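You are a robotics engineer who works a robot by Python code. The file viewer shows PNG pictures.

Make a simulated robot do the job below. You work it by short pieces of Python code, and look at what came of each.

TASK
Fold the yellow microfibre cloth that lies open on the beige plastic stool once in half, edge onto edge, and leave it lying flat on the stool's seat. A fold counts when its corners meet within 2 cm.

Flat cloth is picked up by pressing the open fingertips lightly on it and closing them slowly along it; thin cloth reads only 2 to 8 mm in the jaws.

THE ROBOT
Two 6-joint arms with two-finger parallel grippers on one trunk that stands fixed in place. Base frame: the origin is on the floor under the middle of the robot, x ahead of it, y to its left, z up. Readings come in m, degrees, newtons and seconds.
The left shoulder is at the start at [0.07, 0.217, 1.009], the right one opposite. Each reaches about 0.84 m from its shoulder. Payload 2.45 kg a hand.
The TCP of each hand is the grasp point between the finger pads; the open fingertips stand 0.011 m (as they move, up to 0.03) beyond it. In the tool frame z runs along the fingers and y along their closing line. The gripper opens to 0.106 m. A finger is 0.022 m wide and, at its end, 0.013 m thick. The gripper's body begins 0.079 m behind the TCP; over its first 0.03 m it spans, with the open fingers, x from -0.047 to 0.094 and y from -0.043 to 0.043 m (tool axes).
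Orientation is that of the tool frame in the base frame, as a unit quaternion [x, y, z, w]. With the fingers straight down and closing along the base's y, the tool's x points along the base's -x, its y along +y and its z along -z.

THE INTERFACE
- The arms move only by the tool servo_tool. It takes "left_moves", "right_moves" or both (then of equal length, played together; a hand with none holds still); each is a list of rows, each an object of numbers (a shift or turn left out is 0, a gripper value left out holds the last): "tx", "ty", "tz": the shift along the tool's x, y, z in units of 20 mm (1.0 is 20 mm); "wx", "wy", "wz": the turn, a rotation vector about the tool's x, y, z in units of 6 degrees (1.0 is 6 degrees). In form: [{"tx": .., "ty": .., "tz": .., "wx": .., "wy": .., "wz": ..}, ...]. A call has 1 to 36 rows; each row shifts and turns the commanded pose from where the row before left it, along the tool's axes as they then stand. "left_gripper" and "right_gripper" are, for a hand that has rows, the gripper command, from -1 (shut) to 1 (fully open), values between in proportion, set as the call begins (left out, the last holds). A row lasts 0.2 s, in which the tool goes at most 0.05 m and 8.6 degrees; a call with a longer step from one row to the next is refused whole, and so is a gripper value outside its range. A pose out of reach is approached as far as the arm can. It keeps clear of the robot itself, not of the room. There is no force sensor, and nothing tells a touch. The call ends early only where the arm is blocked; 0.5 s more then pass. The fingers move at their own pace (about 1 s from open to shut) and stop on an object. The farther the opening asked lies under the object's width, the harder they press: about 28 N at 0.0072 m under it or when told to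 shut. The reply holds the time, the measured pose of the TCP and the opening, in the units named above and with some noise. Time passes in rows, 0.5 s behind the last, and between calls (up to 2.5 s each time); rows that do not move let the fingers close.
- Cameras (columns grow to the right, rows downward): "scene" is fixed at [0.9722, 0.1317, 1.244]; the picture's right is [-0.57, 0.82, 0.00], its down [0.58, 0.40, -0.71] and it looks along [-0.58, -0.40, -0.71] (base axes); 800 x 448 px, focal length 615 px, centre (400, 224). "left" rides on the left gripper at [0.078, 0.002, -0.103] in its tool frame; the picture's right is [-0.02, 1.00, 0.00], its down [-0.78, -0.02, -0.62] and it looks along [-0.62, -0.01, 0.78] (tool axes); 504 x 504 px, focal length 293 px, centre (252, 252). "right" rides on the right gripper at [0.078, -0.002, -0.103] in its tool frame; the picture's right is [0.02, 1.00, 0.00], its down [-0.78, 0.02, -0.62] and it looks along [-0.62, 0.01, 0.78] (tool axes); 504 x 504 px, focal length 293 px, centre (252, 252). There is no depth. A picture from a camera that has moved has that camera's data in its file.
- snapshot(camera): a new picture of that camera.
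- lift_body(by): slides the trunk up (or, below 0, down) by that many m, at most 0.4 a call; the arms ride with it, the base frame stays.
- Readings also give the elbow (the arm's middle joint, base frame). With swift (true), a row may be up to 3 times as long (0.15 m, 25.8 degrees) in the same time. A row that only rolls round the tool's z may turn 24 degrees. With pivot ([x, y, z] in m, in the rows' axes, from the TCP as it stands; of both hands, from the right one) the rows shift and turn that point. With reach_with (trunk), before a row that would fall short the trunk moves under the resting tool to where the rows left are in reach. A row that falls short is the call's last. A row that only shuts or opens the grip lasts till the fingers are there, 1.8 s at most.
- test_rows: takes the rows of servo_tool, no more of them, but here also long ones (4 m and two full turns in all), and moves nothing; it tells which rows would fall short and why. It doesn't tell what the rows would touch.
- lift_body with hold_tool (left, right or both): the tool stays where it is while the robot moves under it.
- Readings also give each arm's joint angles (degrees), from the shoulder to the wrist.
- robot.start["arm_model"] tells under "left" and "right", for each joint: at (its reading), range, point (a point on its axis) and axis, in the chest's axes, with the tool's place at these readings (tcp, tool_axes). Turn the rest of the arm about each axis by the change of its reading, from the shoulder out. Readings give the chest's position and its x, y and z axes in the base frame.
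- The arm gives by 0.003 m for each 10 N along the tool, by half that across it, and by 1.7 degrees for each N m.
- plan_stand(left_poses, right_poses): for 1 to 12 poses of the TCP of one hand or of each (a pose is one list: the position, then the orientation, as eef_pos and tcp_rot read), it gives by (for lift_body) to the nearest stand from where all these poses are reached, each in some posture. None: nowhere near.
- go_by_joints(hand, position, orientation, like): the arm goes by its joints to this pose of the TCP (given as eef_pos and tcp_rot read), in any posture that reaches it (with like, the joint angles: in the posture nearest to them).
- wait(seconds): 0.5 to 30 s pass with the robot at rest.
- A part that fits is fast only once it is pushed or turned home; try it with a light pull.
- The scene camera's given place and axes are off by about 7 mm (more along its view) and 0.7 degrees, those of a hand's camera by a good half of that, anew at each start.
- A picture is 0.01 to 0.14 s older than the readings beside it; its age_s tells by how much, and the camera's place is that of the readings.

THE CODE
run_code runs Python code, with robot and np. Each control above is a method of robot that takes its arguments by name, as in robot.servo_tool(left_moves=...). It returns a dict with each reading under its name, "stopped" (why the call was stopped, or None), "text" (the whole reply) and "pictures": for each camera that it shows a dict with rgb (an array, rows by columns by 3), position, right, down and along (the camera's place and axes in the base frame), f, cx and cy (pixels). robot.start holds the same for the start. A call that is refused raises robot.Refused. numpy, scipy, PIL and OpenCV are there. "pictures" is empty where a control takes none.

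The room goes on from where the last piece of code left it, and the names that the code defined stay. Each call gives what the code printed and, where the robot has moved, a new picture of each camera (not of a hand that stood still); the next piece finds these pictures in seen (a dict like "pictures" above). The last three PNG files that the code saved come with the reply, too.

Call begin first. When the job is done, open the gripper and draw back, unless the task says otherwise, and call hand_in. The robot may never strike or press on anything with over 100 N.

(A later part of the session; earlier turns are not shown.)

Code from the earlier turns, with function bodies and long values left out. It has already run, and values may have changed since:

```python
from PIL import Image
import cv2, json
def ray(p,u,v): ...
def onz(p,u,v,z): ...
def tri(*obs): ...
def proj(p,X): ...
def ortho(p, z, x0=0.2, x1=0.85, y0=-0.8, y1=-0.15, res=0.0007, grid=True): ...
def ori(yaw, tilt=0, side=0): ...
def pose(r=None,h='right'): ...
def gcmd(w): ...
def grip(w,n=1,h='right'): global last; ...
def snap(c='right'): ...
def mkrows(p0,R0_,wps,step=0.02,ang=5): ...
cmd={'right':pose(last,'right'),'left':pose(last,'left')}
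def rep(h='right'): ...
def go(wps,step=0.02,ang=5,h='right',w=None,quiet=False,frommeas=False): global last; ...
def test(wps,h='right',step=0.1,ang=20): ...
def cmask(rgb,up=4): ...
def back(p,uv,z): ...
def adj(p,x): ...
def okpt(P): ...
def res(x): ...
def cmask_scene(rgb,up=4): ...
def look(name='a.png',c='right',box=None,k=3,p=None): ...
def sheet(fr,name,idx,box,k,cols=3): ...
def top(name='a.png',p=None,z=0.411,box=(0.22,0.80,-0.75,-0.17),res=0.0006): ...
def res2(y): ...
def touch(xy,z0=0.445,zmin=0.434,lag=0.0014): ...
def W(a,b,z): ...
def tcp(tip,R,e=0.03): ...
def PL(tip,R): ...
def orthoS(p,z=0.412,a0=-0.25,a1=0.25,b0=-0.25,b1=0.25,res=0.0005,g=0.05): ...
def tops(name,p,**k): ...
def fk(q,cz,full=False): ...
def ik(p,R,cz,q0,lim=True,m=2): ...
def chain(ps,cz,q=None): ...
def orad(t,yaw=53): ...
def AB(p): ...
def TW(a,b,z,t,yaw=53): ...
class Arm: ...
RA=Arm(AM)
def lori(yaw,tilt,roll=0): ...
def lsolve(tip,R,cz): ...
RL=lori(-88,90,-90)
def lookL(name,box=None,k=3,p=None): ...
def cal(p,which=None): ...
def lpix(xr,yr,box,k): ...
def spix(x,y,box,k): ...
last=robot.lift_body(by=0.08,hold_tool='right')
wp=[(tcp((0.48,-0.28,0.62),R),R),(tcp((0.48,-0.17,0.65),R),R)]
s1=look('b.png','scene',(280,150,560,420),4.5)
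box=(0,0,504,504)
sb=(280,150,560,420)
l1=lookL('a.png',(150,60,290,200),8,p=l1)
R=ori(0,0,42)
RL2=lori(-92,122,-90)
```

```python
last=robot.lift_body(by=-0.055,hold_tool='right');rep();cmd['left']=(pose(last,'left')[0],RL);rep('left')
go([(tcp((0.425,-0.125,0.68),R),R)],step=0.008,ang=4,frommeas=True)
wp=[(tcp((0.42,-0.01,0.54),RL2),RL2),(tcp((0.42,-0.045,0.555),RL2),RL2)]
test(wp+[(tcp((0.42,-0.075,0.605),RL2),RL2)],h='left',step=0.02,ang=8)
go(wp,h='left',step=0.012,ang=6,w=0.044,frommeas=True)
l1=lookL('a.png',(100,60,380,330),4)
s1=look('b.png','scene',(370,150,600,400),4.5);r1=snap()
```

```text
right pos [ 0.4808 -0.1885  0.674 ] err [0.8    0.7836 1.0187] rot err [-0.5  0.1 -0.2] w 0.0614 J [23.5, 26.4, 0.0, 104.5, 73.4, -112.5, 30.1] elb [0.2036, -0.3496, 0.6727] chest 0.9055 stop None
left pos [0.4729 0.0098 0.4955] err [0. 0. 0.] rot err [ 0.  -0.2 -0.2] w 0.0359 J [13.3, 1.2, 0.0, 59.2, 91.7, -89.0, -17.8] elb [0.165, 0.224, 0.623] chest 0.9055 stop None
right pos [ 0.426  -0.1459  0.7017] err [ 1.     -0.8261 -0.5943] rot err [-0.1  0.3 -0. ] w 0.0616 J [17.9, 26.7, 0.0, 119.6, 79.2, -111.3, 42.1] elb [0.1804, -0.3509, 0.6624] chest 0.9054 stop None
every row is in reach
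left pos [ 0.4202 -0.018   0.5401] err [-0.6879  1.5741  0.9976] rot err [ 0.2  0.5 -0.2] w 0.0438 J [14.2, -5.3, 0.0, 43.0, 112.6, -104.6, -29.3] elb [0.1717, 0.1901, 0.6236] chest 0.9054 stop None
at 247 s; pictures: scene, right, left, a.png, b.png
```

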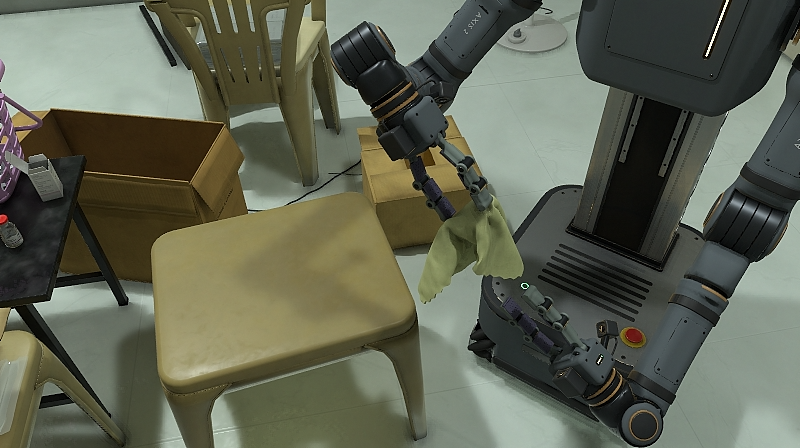

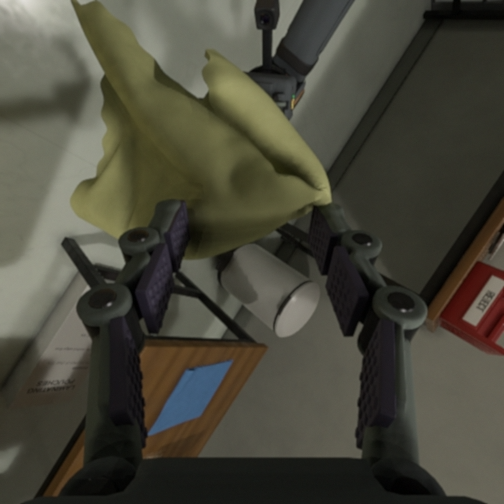

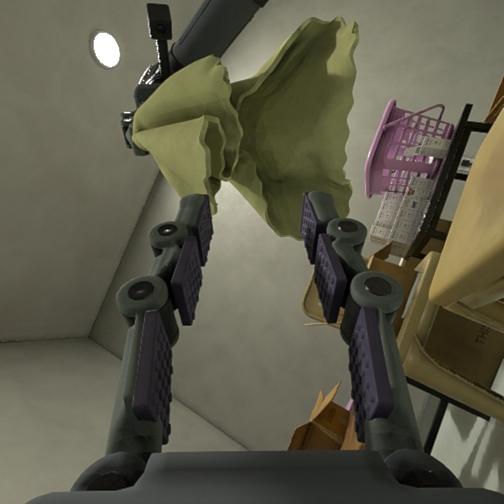

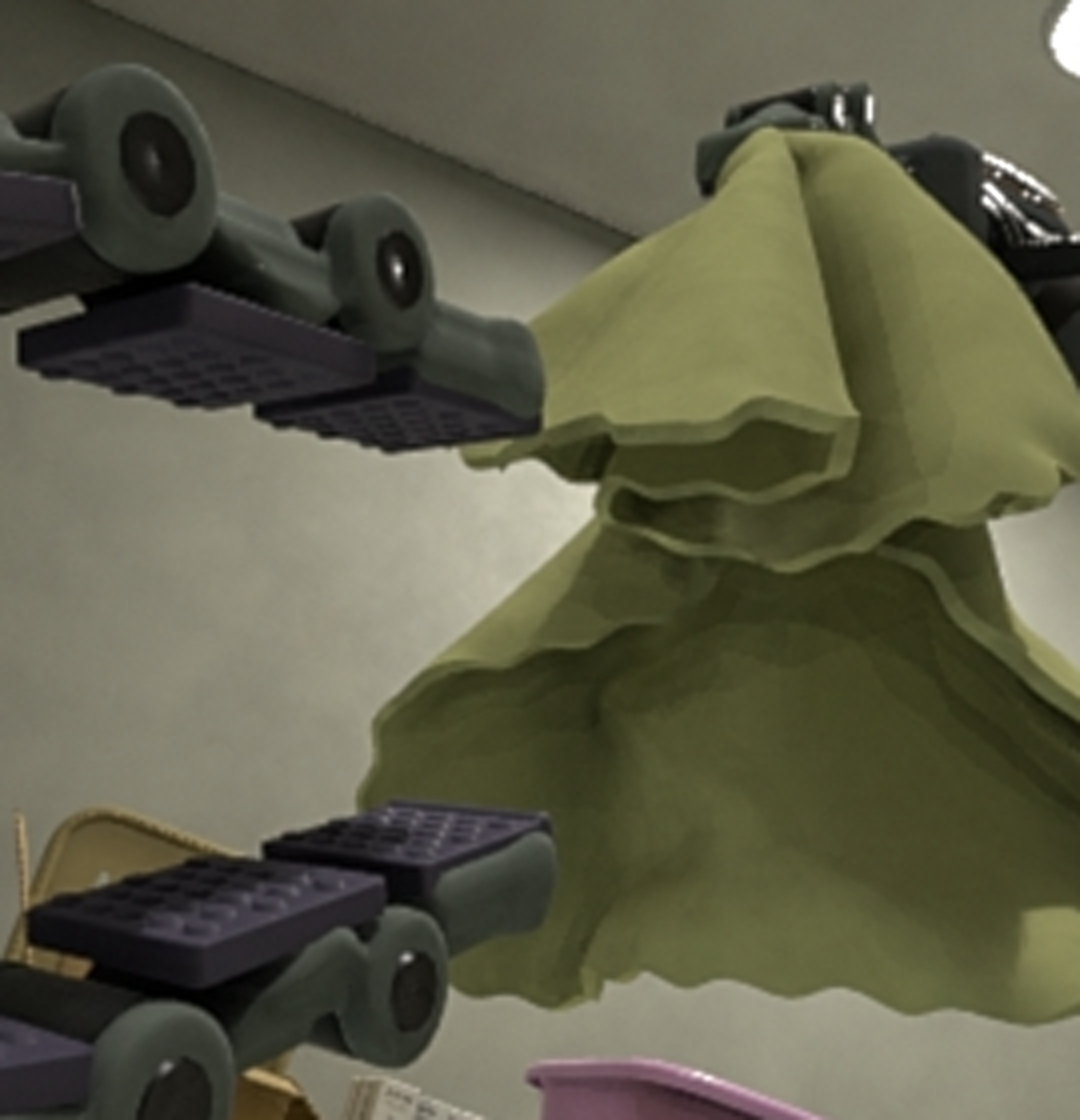

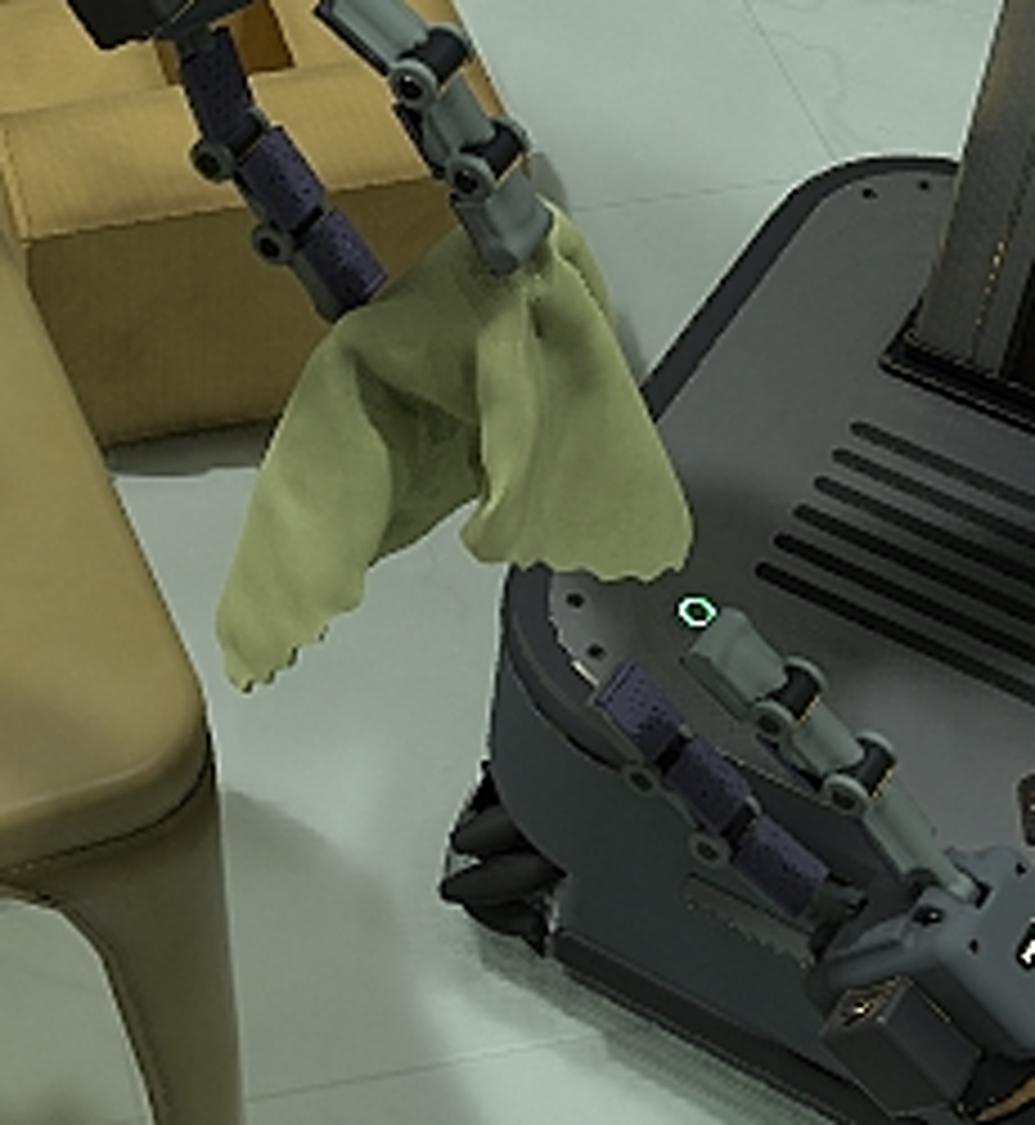

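```python
LV=[l1]
for tip in ((0.445,-0.035,0.56),(0.405,-0.05,0.555)):
    go([(tcp(tip,RL2),RL2)],h='left',step=0.012);LV.append(snap('left'))
s1=snap('scene')
b2=(160,70,290,240)
ims=[np.rot90(cv2.resize(p['rgb'][b2[1]:b2[3],b2[0]:b2[2]],None,fx=5,fy=5,interpolation=cv2.INTER_CUBIC),-1) for p in LV]
Image.fromarray(np.vstack([np.hstack(ims[:2]),np.hstack([ims[2],cv2.resize(s1['rgb'][235:313,460:562],(850,650),interpolation=cv2.INTER_CUBIC)])])).save('a.png')
```

```text
left pos [ 0.4455 -0.0086  0.5449] err [-0.3879  0.9741  0.7976] rot err [ 0.2  0.5 -0.2] w 0.0438 J [20.6, -4.2, 0.0, 35.0, 113.4, -105.8, -30.6] elb [0.205, 0.1955, 0.6381] chest 0.9054 stop None
left pos [ 0.4073 -0.0248  0.5376] err [ 1.4121 -0.2259 -1.5024] rot err [ 0.3  0.4 -0.1] w 0.0438 J [10.7, -6.1, 0.0, 47.3, 112.0, -103.9, -28.6] elb [0.1541, 0.1805, 0.6182] chest 0.9054 stop None
at 249 s; pictures: scene, left, a.png
```

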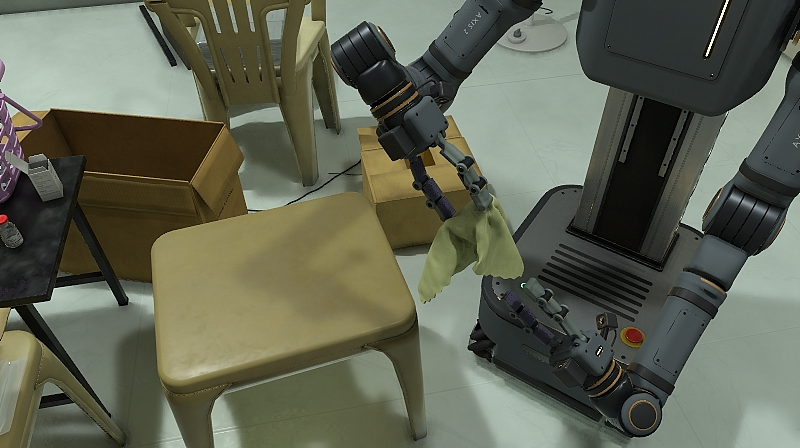

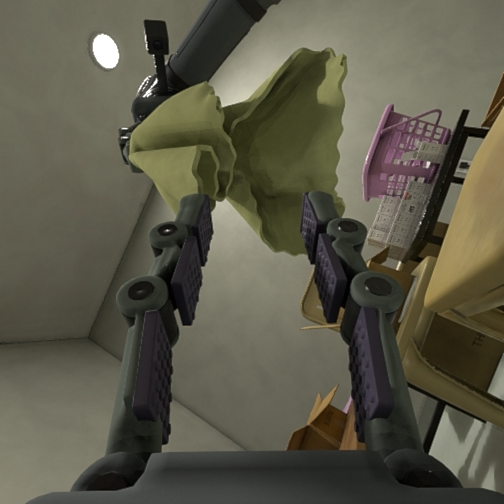

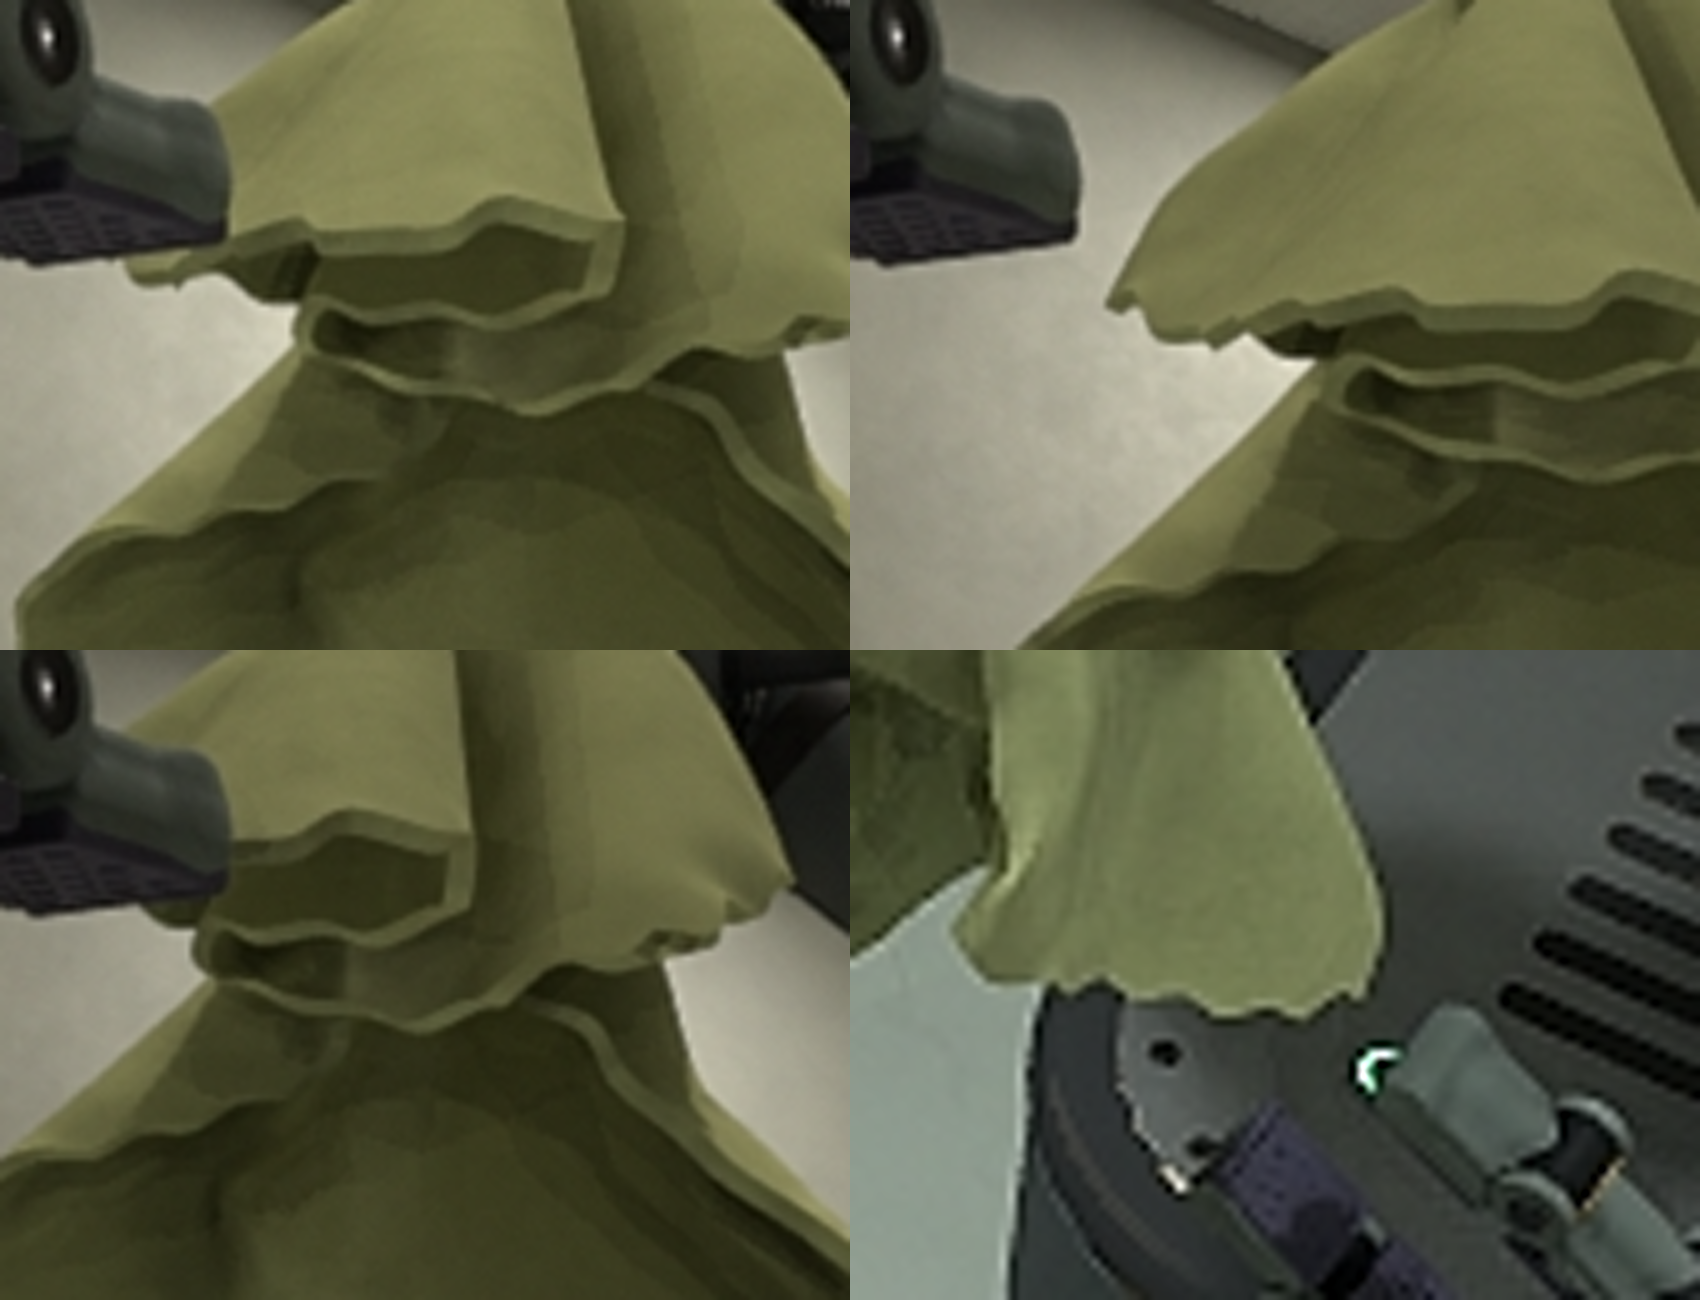

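```python
def T3(*pts): 
    return tri(*[(LV[i],*lpix(x,y,b2,5)) for i,x,y in pts])
print('cornerR',T3((0,505,207),(1,1640-850,280),(2,350,820-650)))
print('cornerL',T3((0,298,230),(1,1385-850,297)))
print('2nd layer',T3((0,490,322),(1,1575-850,388),(2,365,944-650)))
print('3rd layer',T3((0,540,408),(1,1600-850,472),(2,425,1026-650)))
print('inner fold',T3((0,305,325),(1,1335-850,388),(2,203,952-650)))
p,Rr=pose(last,'left')
print(p+Rr.apply([0,0,0.03]))
for sy in (-1,1): print(sy,proj(LV[2],p+Rr.apply([0.009,sy*0.022,0.03])),proj(cal(s1),p+Rr.apply([0,sy*0.022,0.03])))
print(lpix(228,885-650,b2,5),(460+(1250-850)/8.333,235+(1135-650)/8.333))
for sp in ((1310,1018),(1230,1018),(1365,995)):
    print(tri((cal(s1),460+(sp[0]-850)/8.333,235+(sp[1]-650)/8.333),(LV[0],*lpix(505,207,b2,5))),tri((cal(s1),460+(sp[0]-850)/8.333,235+(sp[1]-650)/8.333),(LV[0],*lpix(298,230,b2,5))))
```

```text
cornerR (array([ 0.3882, -0.0443,  0.5865]), [np.float64(0.0012776051686513982), np.float64(0.0005329872501084313), np.float64(0.0007935621856755878)])
cornerL (array([ 0.4089, -0.0395,  0.5823]), [np.float64(0.00021407353970395748), np.float64(0.00021407353970385583)])
2nd layer (array([ 0.3984, -0.0758,  0.5955]), [np.float64(0.0016303019872200577), np.float64(0.0008854889106281687), np.float64(0.0011964615389421578)])
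3rd layer (array([ 0.3991, -0.1021,  0.6006]), [np.float64(0.001492682729937909), np.float64(0.0007209465929068245), np.float64(0.0009525136222741349)])
inner fold (array([ 0.4308, -0.0913,  0.6079]), [np.float64(0.0015800721706870158), np.float64(0.0005428524535277422), np.float64(0.0010465963427245186)])
[ 0.4065 -0.0503  0.5534]
-1 [209.863  199.5599] [526.7961 282.4588]
1 [296.3495 198.0058] [509.3836 291.6064]
(207.0, 194.4) (508.00192007680306, 293.2023280931237)
(array([ 0.4017, -0.0514,  0.5823]), [np.float64(0.013704451292275925), np.float64(0.013704451292275889)]) (array([ 0.4185, -0.0508,  0.5888]), [np.float64(0.004581456524374724), np.float64(0.004581456524374702)])
(array([ 0.4083, -0.0611,  0.5877]), [np.float64(0.01788917507592787), np.float64(0.017889175075927896)]) (array([ 0.4265, -0.0605,  0.5949]), [np.float64(0.00801798723975443), np.float64(0.008017987239754517)])
(array([ 0.3967, -0.0464,  0.5812]), [np.float64(0.00926823750015588), np.float64(0.009268237500155723)]) (array([ 0.4127, -0.0456,  0.5871]), [np.float64(0.0005451536864855673), np.float64(0.000545153686485447)])
at 249 s; pictures: none, as the robot has not moved
```

```python
go([(tcp((0.403,-0.036,0.556),RL2),RL2),(tcp((0.403,-0.04,0.59),RL2),RL2),(tcp((0.404,-0.056,0.606),RL2),RL2)],h='left',step=0.006)
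l1=lookL('a.png',(130,90,350,310),5)
s1=look('b.png','scene',(430,190,580,330),7)
```

```text
left pos [ 0.4054 -0.0304  0.5907] err [0.5121 0.1741 0.5976] rot err [ 0.3  0.4 -0.2] w 0.0438 J [3.5, -8.0, 0.0, 66.7, 112.2, -99.2, -17.2] elb [0.1198, 0.1721, 0.6109] chest 0.9054 stop None
at 252 s; pictures: scene, left, a.png, b.png
```

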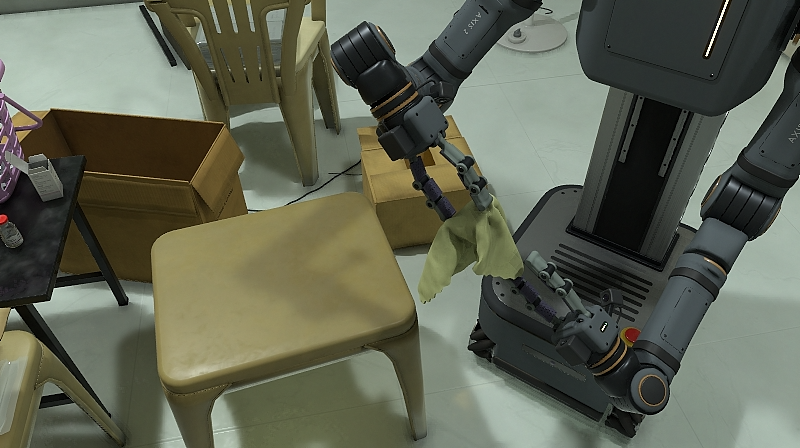

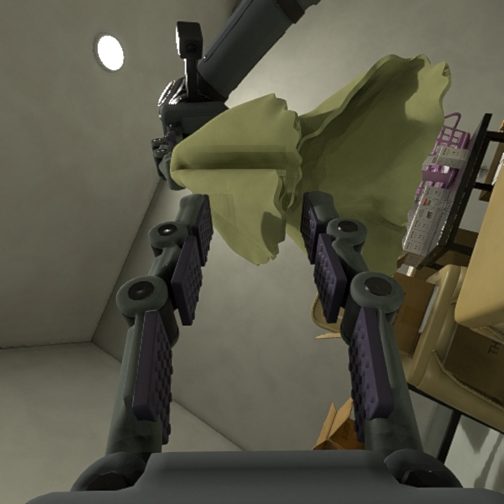

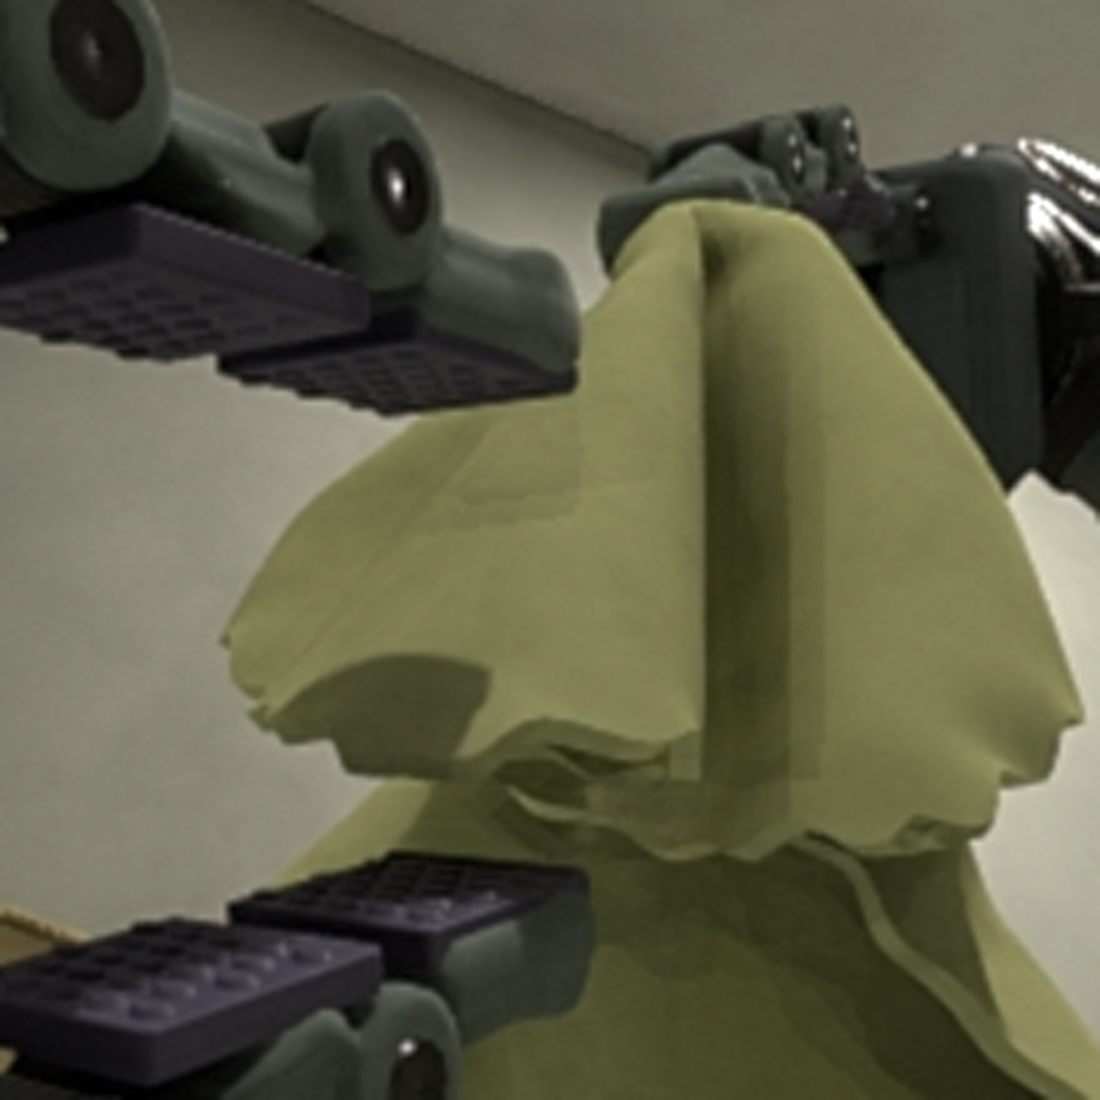

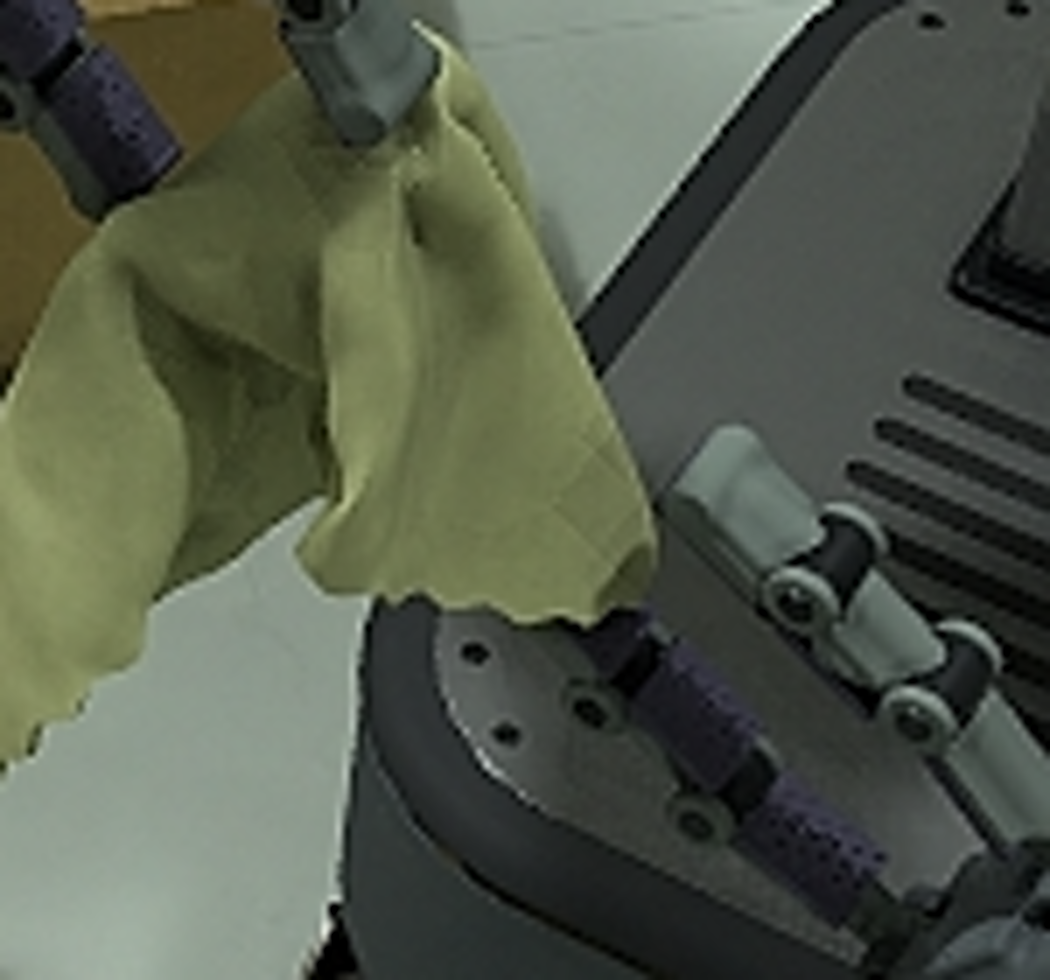

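```python
P=cmd['left'][0]+RL2.apply([0,0.0,0.013])
go([(P,None)],h='left',step=0.005)
l1=lookL('a.png',(130,90,350,310),5)
s1=look('b.png','scene',(430,190,580,330),7)
```

```text
left pos [ 0.4051 -0.0429  0.5981] err [ 0.5969 -1.308   1.1086] rot err [ 0.3  0.4 -0.2] w 0.0438 J [2.9, -9.6, 0.0, 68.4, 110.8, -98.2, -16.3] elb [0.1151, 0.1679, 0.6133] chest 0.9054 stop None
at 254 s; pictures: scene, left, a.png, b.png
```

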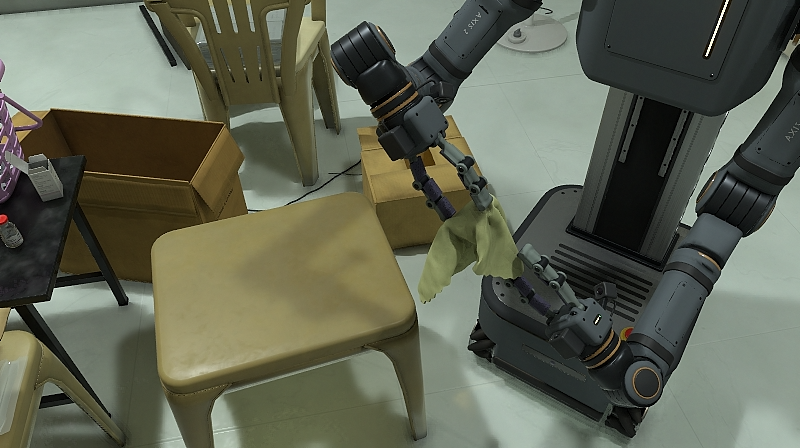

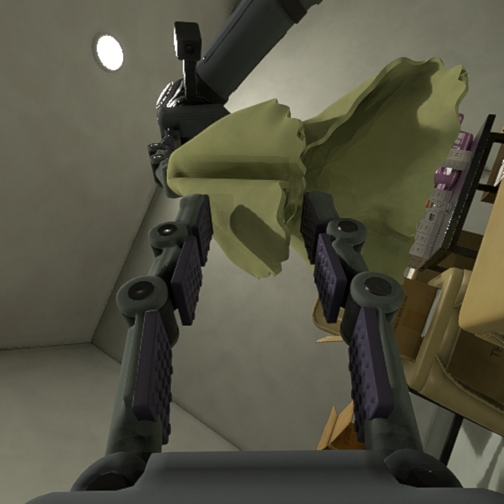

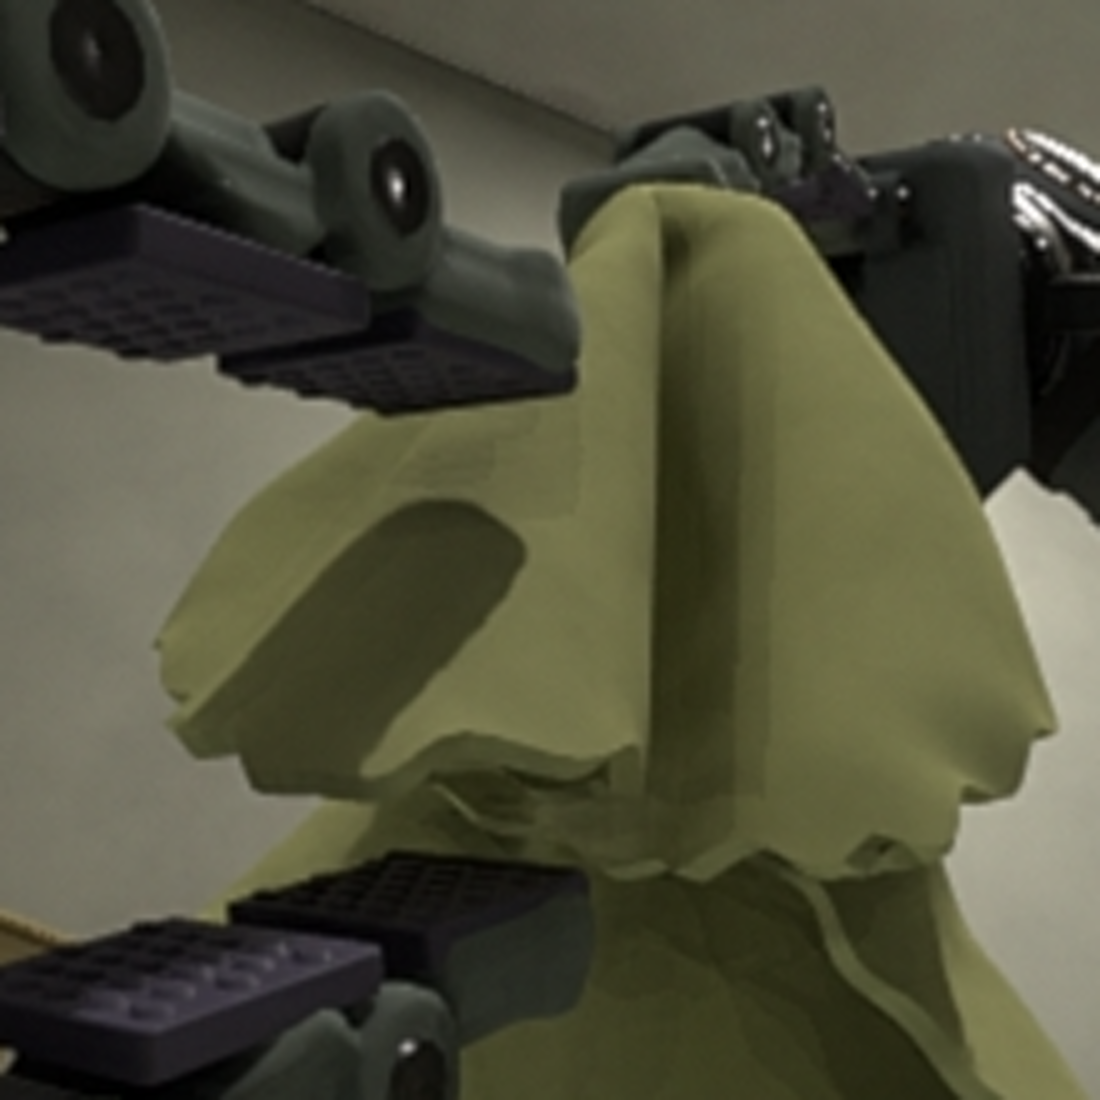

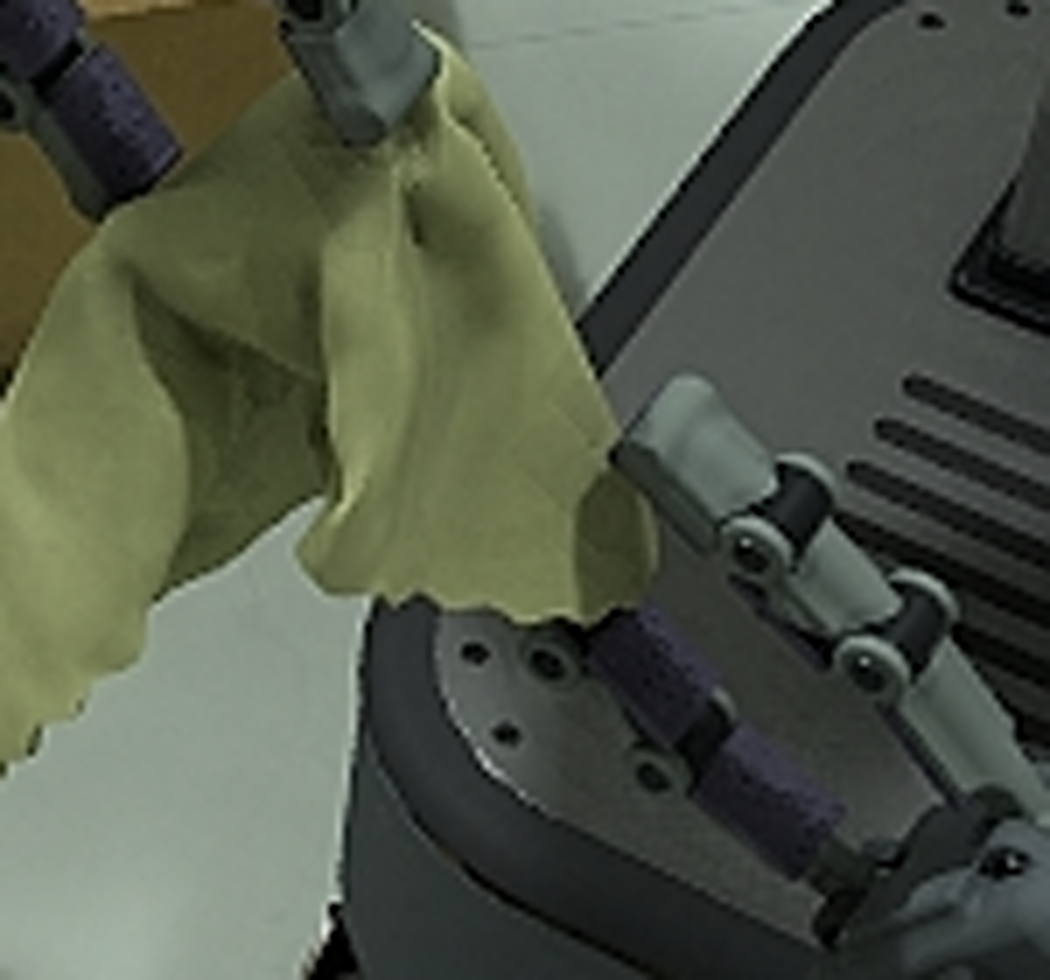

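```python
P=cmd['left'][0]+np.array([0.004,0.002,-0.001])
go([(P,None)],h='left',step=0.005)
fr=[]
for w in (0.03,0.02,0.01,0.0):
    grip(w,2,h='left');print(last['left_gripper_width']);fr.append((snap('left'),snap('scene')))
sheet(fr,'a.png',0,(150,90,350,310),3.5,2)
sheet(fr,'b.png',1,(440,200,570,320),5.5,2)
```

```text
left pos [ 0.4083 -0.0403  0.5969] err [-0.2031 -0.708   0.9086] rot err [ 0.1  0.3 -0.3] w 0.0438 J [3.7, -9.2, 0.0, 67.6, 111.1, -98.3, -16.4] elb [0.1186, 0.1679, 0.6136] chest 0.9054 stop None
0.0299
0.02
0.0101
0.0023
at 271 s; pictures: scene, left, a.png, b.png
```

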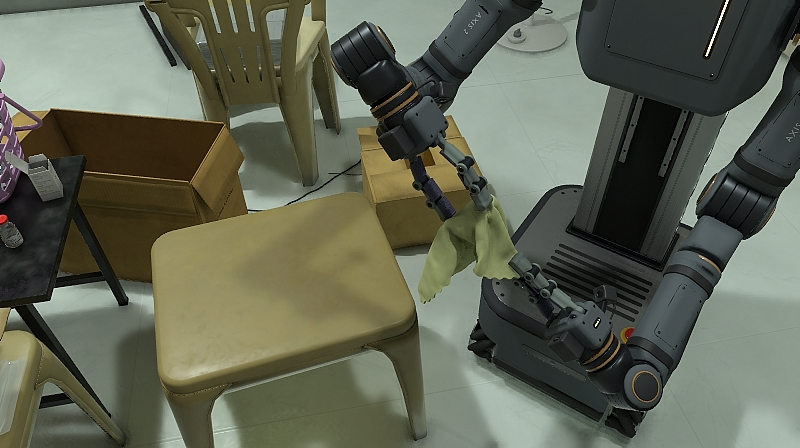

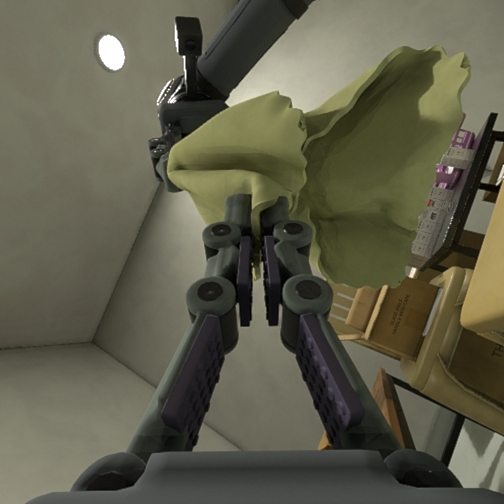

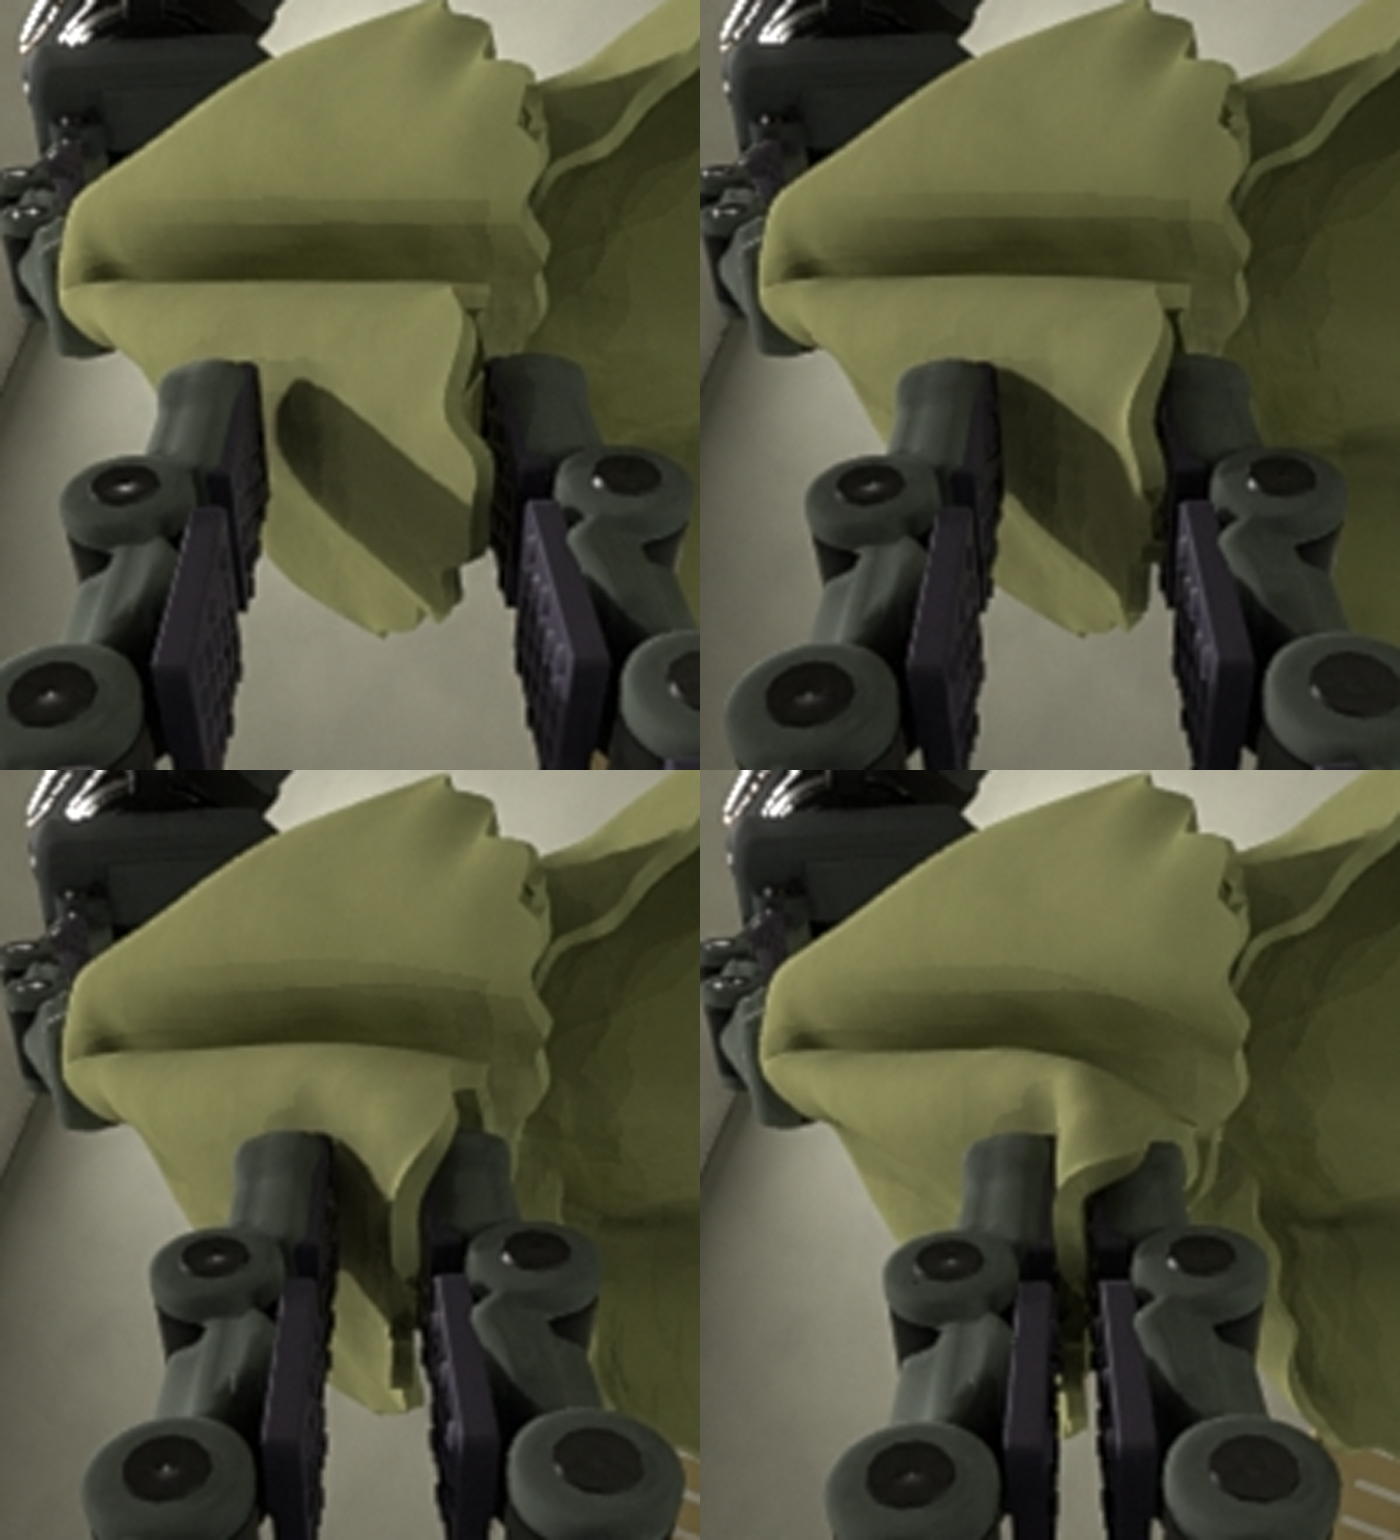

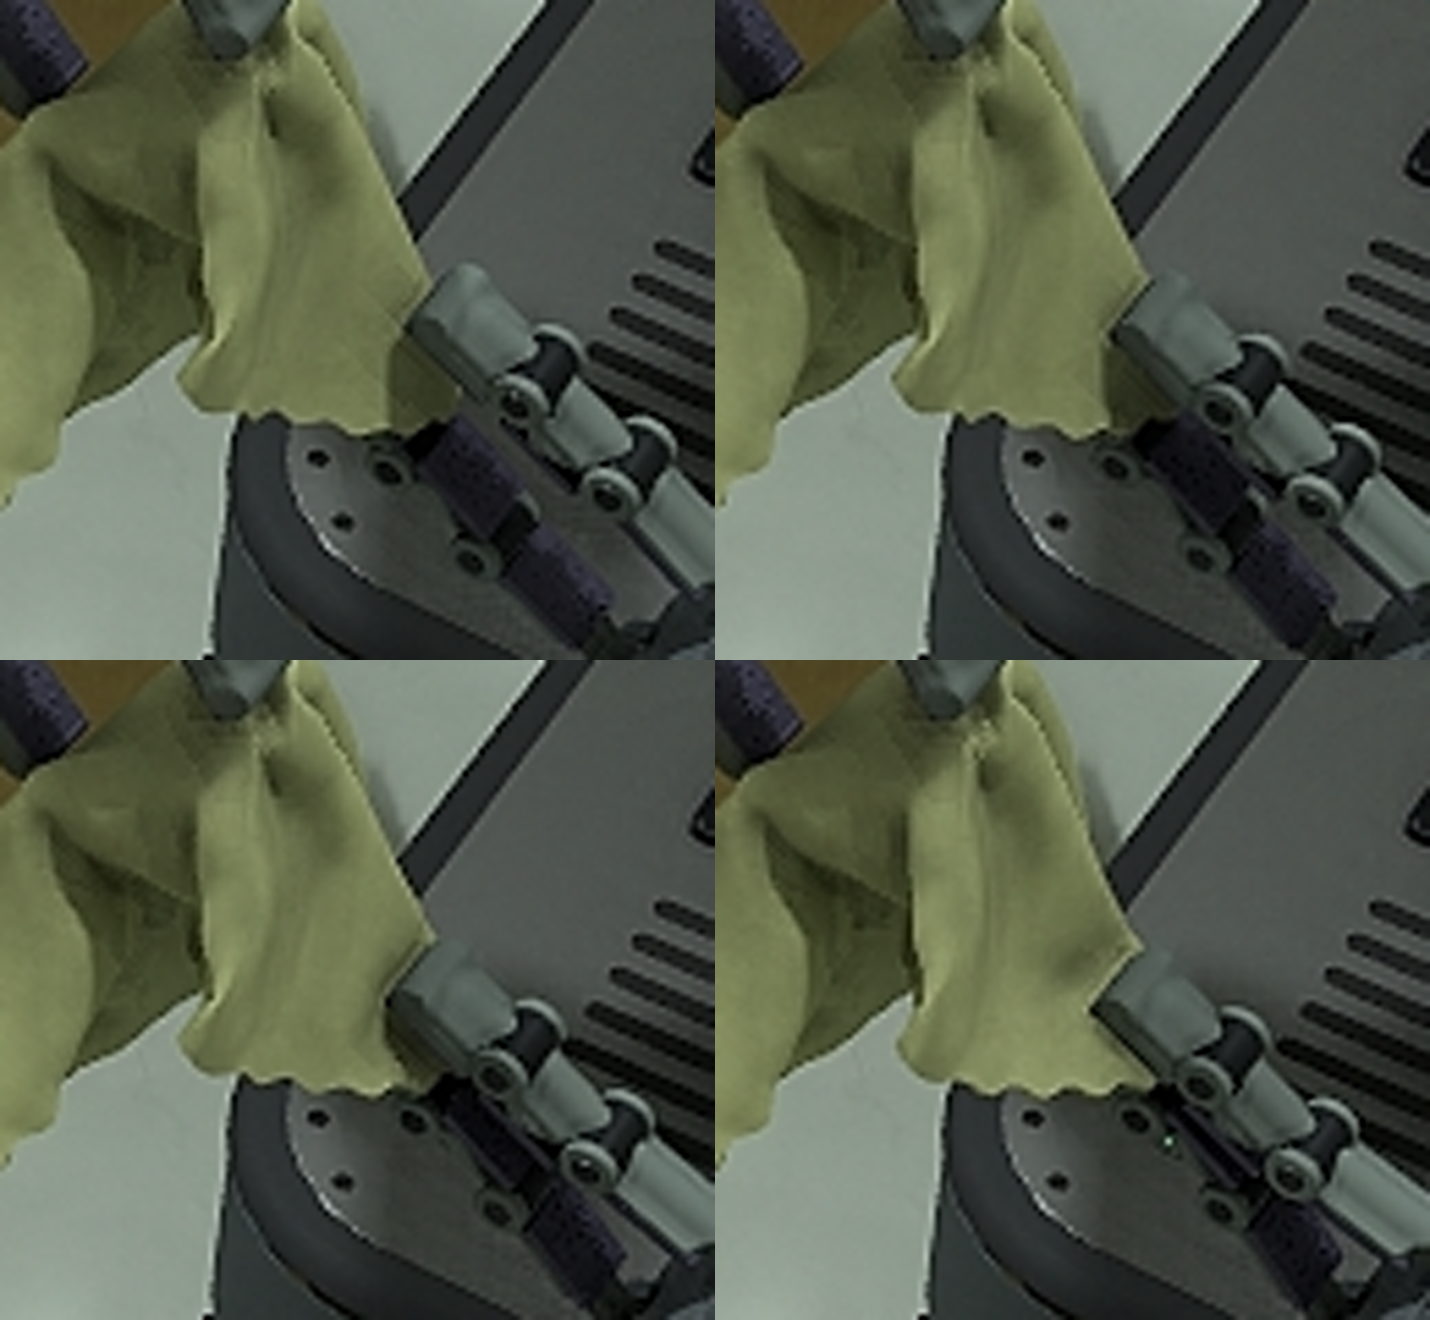

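```python
P=cmd['right'][0]+np.array([0,-0.032,-0.024])
go([(P,None)],step=0.006)
dv=np.array([0,-0.74,0.67]);L0=pose(last,'left')[0];fr=[]
for i in range(8):
    P=P+dv*0.003
    go([(P,None)],quiet=True)
    lagR=(P-pose()[0])@dv*1000;lagL=(pose(last,'left')[0]-L0)@dv*1000
    print(i,round(lagR,1),round(lagL,1),last['left_gripper_width'],last['stopped'])
    if i%2: fr.append((snap('right'),snap('scene')))
    if lagR+lagL>7: break
fr.append((snap('right'),snap('scene')))
sheet(fr[-4:],'a.png',0,(100,40,440,300),2.1,2)
sheet(fr[-4:],'b.png',1,(400,160,560,310),4.5,2)
```

```text
right pos [ 0.4244 -0.1775  0.6782] err [-0.6    -0.4261 -0.0943] rot err [ 0.3 -0.   0.1] w 0.0614 J [12.6, 36.8, 0.0, 117.3, 85.2, -102.8, 35.9] elb [0.1511, -0.3942, 0.6782] chest 0.9054 stop None
0 -0.1 0.1 0.0023 None
1 0.5 0.1 0.0023 None
2 -0.4 0.1 0.0023 None
3 0.8 0.1 0.0023 None
4 1.7 0.3 0.0023 None
5 0.7 0.4 0.0023 None
6 0.2 1.7 0.0023 None
7 1.7 2.1 0.0023 None
at 280 s; pictures: scene, right, a.png, b.png
```

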